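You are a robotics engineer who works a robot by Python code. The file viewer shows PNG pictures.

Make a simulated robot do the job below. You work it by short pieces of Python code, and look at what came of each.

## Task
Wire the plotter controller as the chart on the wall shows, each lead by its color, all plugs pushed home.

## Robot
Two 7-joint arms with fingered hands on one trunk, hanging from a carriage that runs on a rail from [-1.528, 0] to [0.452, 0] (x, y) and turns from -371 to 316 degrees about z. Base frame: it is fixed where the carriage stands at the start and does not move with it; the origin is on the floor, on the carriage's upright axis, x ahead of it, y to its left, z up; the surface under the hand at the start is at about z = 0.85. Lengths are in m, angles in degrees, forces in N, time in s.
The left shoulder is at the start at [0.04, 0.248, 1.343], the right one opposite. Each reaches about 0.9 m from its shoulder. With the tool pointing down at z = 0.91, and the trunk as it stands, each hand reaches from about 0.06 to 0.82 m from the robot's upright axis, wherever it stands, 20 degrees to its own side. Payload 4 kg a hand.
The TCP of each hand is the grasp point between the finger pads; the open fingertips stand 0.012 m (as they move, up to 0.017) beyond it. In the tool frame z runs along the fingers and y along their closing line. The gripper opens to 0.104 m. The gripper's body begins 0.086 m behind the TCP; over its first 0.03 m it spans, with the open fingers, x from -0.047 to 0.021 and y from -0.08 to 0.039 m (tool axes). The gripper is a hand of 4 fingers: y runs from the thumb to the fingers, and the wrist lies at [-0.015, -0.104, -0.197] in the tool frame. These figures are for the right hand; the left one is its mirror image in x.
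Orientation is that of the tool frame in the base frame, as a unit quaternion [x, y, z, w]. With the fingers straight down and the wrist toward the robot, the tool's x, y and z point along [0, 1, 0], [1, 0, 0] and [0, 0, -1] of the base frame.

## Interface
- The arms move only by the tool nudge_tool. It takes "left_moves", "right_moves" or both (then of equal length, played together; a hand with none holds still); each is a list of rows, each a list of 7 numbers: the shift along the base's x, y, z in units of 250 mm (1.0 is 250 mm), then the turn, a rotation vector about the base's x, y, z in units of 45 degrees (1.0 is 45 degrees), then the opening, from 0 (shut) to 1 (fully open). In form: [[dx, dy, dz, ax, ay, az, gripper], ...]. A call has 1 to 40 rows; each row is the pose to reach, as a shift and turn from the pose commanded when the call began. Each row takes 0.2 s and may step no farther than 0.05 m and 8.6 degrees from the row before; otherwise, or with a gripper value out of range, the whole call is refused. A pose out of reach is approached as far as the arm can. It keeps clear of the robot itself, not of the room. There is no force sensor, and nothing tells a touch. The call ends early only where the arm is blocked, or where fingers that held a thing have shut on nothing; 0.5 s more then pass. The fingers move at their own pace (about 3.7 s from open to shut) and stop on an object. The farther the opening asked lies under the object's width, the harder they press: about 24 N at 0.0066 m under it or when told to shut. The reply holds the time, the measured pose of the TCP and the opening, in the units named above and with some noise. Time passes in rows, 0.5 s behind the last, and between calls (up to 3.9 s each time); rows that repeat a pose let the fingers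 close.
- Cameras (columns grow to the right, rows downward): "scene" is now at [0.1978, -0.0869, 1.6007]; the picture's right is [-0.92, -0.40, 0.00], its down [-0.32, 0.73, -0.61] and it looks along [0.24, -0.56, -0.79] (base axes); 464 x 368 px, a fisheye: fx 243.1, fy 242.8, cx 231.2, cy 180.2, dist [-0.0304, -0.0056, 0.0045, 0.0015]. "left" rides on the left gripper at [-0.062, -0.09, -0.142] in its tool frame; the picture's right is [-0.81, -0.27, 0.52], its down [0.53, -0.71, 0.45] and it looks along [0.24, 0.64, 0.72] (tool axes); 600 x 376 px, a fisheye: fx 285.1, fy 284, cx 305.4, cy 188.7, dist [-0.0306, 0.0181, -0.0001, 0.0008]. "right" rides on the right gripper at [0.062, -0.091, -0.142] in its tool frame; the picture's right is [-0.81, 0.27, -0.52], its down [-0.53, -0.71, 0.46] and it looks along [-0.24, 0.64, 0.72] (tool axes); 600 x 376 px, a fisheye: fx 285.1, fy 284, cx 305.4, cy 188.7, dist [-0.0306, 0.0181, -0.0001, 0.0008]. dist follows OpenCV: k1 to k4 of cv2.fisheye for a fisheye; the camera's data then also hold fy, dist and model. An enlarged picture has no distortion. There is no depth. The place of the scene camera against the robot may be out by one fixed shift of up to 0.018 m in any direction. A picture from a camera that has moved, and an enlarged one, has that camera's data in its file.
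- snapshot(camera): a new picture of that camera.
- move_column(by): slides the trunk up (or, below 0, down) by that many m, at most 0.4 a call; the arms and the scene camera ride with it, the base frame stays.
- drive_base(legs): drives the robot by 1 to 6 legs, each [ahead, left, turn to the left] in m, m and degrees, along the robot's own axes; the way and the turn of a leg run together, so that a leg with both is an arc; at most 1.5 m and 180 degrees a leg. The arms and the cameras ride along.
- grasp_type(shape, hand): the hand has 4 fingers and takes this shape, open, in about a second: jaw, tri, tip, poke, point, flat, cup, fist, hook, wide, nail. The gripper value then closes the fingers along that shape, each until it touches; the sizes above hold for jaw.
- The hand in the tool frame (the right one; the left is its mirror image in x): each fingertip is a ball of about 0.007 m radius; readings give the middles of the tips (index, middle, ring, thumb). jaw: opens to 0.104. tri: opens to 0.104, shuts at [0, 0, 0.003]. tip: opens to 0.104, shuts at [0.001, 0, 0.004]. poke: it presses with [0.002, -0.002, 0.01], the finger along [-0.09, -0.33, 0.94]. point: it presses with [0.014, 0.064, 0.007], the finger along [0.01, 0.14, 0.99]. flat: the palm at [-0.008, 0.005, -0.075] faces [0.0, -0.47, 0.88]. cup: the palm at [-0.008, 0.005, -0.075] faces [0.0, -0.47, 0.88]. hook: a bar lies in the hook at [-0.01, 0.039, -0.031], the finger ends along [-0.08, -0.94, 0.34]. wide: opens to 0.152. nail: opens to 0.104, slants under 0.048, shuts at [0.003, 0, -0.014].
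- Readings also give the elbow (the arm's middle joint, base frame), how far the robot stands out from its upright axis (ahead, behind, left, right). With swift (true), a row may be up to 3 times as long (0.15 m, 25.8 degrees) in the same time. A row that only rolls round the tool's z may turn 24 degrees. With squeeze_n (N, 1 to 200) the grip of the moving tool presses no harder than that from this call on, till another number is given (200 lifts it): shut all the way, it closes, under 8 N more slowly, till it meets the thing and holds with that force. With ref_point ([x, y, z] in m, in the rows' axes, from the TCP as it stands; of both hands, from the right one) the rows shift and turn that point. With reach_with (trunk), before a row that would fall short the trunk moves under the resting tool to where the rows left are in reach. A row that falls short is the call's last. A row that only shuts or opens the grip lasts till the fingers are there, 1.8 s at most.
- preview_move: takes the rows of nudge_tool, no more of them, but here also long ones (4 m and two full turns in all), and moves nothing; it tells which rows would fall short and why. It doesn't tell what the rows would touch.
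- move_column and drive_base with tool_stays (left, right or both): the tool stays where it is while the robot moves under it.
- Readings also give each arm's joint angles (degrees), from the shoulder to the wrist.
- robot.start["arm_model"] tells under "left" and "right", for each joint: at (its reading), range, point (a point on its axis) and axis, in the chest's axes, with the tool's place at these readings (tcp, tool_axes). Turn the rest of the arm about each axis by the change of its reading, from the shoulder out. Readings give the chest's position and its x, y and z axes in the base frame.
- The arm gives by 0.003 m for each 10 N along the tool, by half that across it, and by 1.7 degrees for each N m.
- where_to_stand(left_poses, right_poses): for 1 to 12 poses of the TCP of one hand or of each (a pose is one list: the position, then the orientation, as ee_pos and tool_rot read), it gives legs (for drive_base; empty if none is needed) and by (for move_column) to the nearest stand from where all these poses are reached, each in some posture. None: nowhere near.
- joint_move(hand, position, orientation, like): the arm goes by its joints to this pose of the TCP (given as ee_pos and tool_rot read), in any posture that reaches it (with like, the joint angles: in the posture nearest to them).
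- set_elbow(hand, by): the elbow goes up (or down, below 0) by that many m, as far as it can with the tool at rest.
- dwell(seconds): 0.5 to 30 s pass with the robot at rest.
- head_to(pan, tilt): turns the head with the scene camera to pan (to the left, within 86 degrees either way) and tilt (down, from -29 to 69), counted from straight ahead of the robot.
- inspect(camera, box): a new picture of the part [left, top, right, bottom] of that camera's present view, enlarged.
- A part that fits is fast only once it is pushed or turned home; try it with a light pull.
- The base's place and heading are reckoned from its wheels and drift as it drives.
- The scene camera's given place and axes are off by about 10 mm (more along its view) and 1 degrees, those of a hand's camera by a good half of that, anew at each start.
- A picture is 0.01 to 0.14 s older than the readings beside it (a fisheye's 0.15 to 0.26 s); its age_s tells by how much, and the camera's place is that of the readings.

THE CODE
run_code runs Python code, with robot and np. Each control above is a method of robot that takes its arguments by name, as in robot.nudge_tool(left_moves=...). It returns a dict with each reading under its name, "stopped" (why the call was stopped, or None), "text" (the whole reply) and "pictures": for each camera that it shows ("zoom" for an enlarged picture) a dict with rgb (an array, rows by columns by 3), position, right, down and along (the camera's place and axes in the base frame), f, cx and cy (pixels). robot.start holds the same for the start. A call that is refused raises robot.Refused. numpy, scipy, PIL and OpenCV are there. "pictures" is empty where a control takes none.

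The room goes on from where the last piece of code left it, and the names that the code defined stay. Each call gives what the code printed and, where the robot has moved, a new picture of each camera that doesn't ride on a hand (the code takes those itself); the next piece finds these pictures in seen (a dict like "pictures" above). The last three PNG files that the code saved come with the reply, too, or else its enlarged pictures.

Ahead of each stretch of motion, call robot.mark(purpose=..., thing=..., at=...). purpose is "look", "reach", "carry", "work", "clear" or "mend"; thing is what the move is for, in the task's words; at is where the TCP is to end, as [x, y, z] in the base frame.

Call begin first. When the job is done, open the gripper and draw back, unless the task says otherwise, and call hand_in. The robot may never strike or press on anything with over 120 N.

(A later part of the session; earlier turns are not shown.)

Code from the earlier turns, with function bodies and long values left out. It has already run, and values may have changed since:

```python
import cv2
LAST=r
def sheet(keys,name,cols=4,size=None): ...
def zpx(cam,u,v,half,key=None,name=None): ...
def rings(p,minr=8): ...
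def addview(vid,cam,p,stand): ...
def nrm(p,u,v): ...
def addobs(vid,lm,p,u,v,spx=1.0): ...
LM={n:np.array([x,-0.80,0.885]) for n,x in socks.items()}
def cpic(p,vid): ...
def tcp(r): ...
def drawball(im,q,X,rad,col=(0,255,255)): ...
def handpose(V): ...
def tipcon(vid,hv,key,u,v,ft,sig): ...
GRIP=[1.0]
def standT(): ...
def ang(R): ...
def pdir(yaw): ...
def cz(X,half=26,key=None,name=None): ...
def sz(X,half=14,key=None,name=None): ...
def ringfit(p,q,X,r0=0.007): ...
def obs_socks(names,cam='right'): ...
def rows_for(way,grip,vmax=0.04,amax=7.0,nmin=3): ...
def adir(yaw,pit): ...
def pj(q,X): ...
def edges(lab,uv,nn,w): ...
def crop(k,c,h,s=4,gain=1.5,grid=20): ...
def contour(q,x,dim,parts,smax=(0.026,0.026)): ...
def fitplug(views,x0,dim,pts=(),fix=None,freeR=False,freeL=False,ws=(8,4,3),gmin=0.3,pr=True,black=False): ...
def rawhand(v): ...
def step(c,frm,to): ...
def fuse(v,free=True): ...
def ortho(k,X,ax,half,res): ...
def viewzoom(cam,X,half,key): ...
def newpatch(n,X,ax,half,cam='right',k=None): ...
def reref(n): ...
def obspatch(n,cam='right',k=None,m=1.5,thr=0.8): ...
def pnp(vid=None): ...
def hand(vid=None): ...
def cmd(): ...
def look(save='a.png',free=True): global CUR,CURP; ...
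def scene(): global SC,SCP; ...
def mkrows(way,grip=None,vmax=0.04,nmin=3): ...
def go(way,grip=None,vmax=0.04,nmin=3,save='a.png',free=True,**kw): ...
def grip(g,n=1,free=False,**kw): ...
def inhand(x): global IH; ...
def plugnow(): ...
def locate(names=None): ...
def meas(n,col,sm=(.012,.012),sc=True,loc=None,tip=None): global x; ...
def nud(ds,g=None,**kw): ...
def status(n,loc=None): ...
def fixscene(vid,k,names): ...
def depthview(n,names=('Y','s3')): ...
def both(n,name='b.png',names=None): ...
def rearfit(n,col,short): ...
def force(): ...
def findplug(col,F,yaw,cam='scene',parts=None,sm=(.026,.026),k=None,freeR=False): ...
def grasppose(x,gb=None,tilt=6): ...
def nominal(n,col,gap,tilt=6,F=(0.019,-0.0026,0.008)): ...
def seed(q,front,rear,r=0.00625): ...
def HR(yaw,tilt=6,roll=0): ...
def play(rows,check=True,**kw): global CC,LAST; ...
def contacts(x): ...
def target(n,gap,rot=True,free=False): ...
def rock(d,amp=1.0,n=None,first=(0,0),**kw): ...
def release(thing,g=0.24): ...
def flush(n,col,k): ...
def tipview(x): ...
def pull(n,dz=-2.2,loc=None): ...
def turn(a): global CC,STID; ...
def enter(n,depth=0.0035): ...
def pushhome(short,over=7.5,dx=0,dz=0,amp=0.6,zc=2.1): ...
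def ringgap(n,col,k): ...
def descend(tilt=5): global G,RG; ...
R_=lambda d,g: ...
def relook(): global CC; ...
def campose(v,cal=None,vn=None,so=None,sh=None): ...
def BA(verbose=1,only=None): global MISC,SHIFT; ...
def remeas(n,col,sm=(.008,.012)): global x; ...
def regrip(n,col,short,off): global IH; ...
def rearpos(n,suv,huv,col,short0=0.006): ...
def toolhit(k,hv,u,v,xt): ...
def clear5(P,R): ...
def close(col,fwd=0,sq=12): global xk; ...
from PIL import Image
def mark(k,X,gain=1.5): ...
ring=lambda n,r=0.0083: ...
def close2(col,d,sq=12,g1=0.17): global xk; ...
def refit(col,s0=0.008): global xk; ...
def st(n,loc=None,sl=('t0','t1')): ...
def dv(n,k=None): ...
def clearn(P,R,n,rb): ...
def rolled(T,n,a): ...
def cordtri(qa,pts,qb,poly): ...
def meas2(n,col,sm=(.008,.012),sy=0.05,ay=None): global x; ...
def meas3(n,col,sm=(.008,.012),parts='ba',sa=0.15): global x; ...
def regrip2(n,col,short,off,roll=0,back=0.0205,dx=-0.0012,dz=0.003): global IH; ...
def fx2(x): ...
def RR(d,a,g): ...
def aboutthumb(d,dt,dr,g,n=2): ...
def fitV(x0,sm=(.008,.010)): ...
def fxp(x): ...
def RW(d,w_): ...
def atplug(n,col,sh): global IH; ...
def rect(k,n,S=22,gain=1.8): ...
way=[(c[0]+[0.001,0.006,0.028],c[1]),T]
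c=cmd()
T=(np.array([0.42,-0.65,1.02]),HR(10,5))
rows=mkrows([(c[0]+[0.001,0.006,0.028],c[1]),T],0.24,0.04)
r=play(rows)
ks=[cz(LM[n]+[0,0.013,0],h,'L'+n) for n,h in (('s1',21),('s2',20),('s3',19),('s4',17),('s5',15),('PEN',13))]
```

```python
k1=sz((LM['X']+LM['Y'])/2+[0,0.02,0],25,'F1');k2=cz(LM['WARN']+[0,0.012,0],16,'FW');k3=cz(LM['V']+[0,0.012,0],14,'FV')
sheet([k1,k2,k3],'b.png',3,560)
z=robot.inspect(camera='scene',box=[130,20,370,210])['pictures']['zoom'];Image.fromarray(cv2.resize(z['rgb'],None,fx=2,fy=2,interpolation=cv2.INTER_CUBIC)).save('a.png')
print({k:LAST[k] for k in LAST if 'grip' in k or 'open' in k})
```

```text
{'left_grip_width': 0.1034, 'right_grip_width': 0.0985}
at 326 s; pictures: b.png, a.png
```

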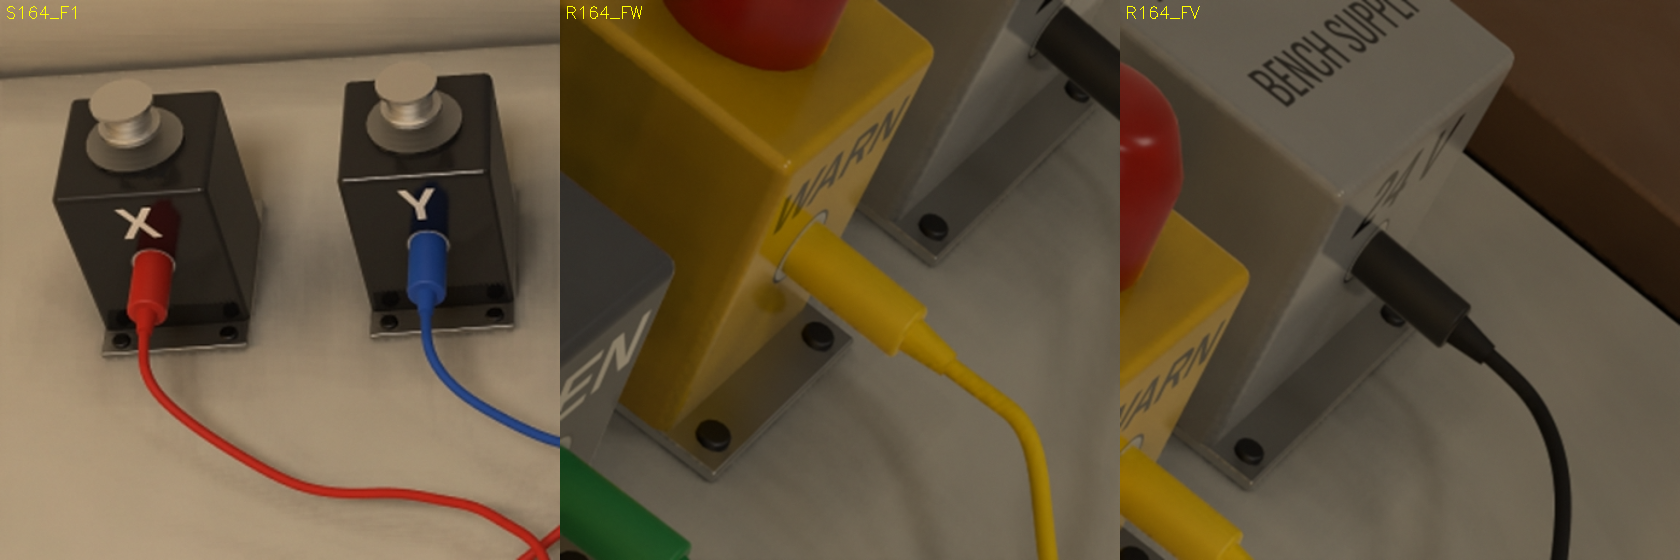

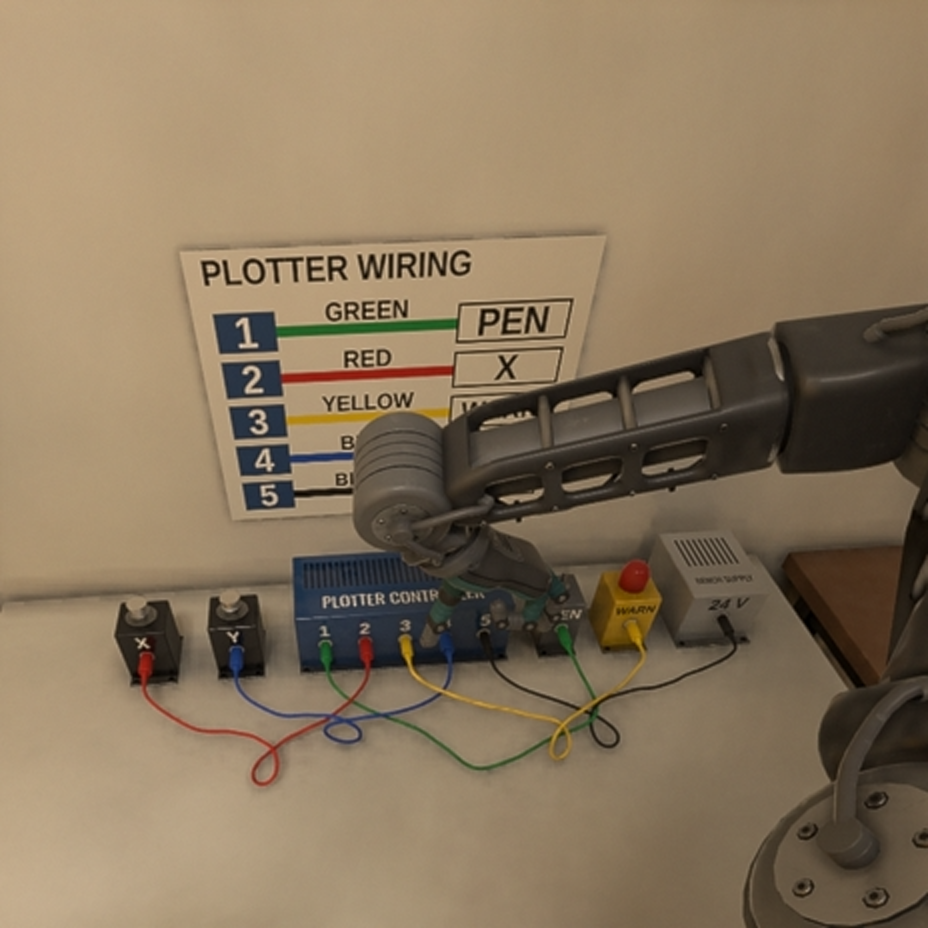

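Request:
hand_in()

```text
Handed in.
```

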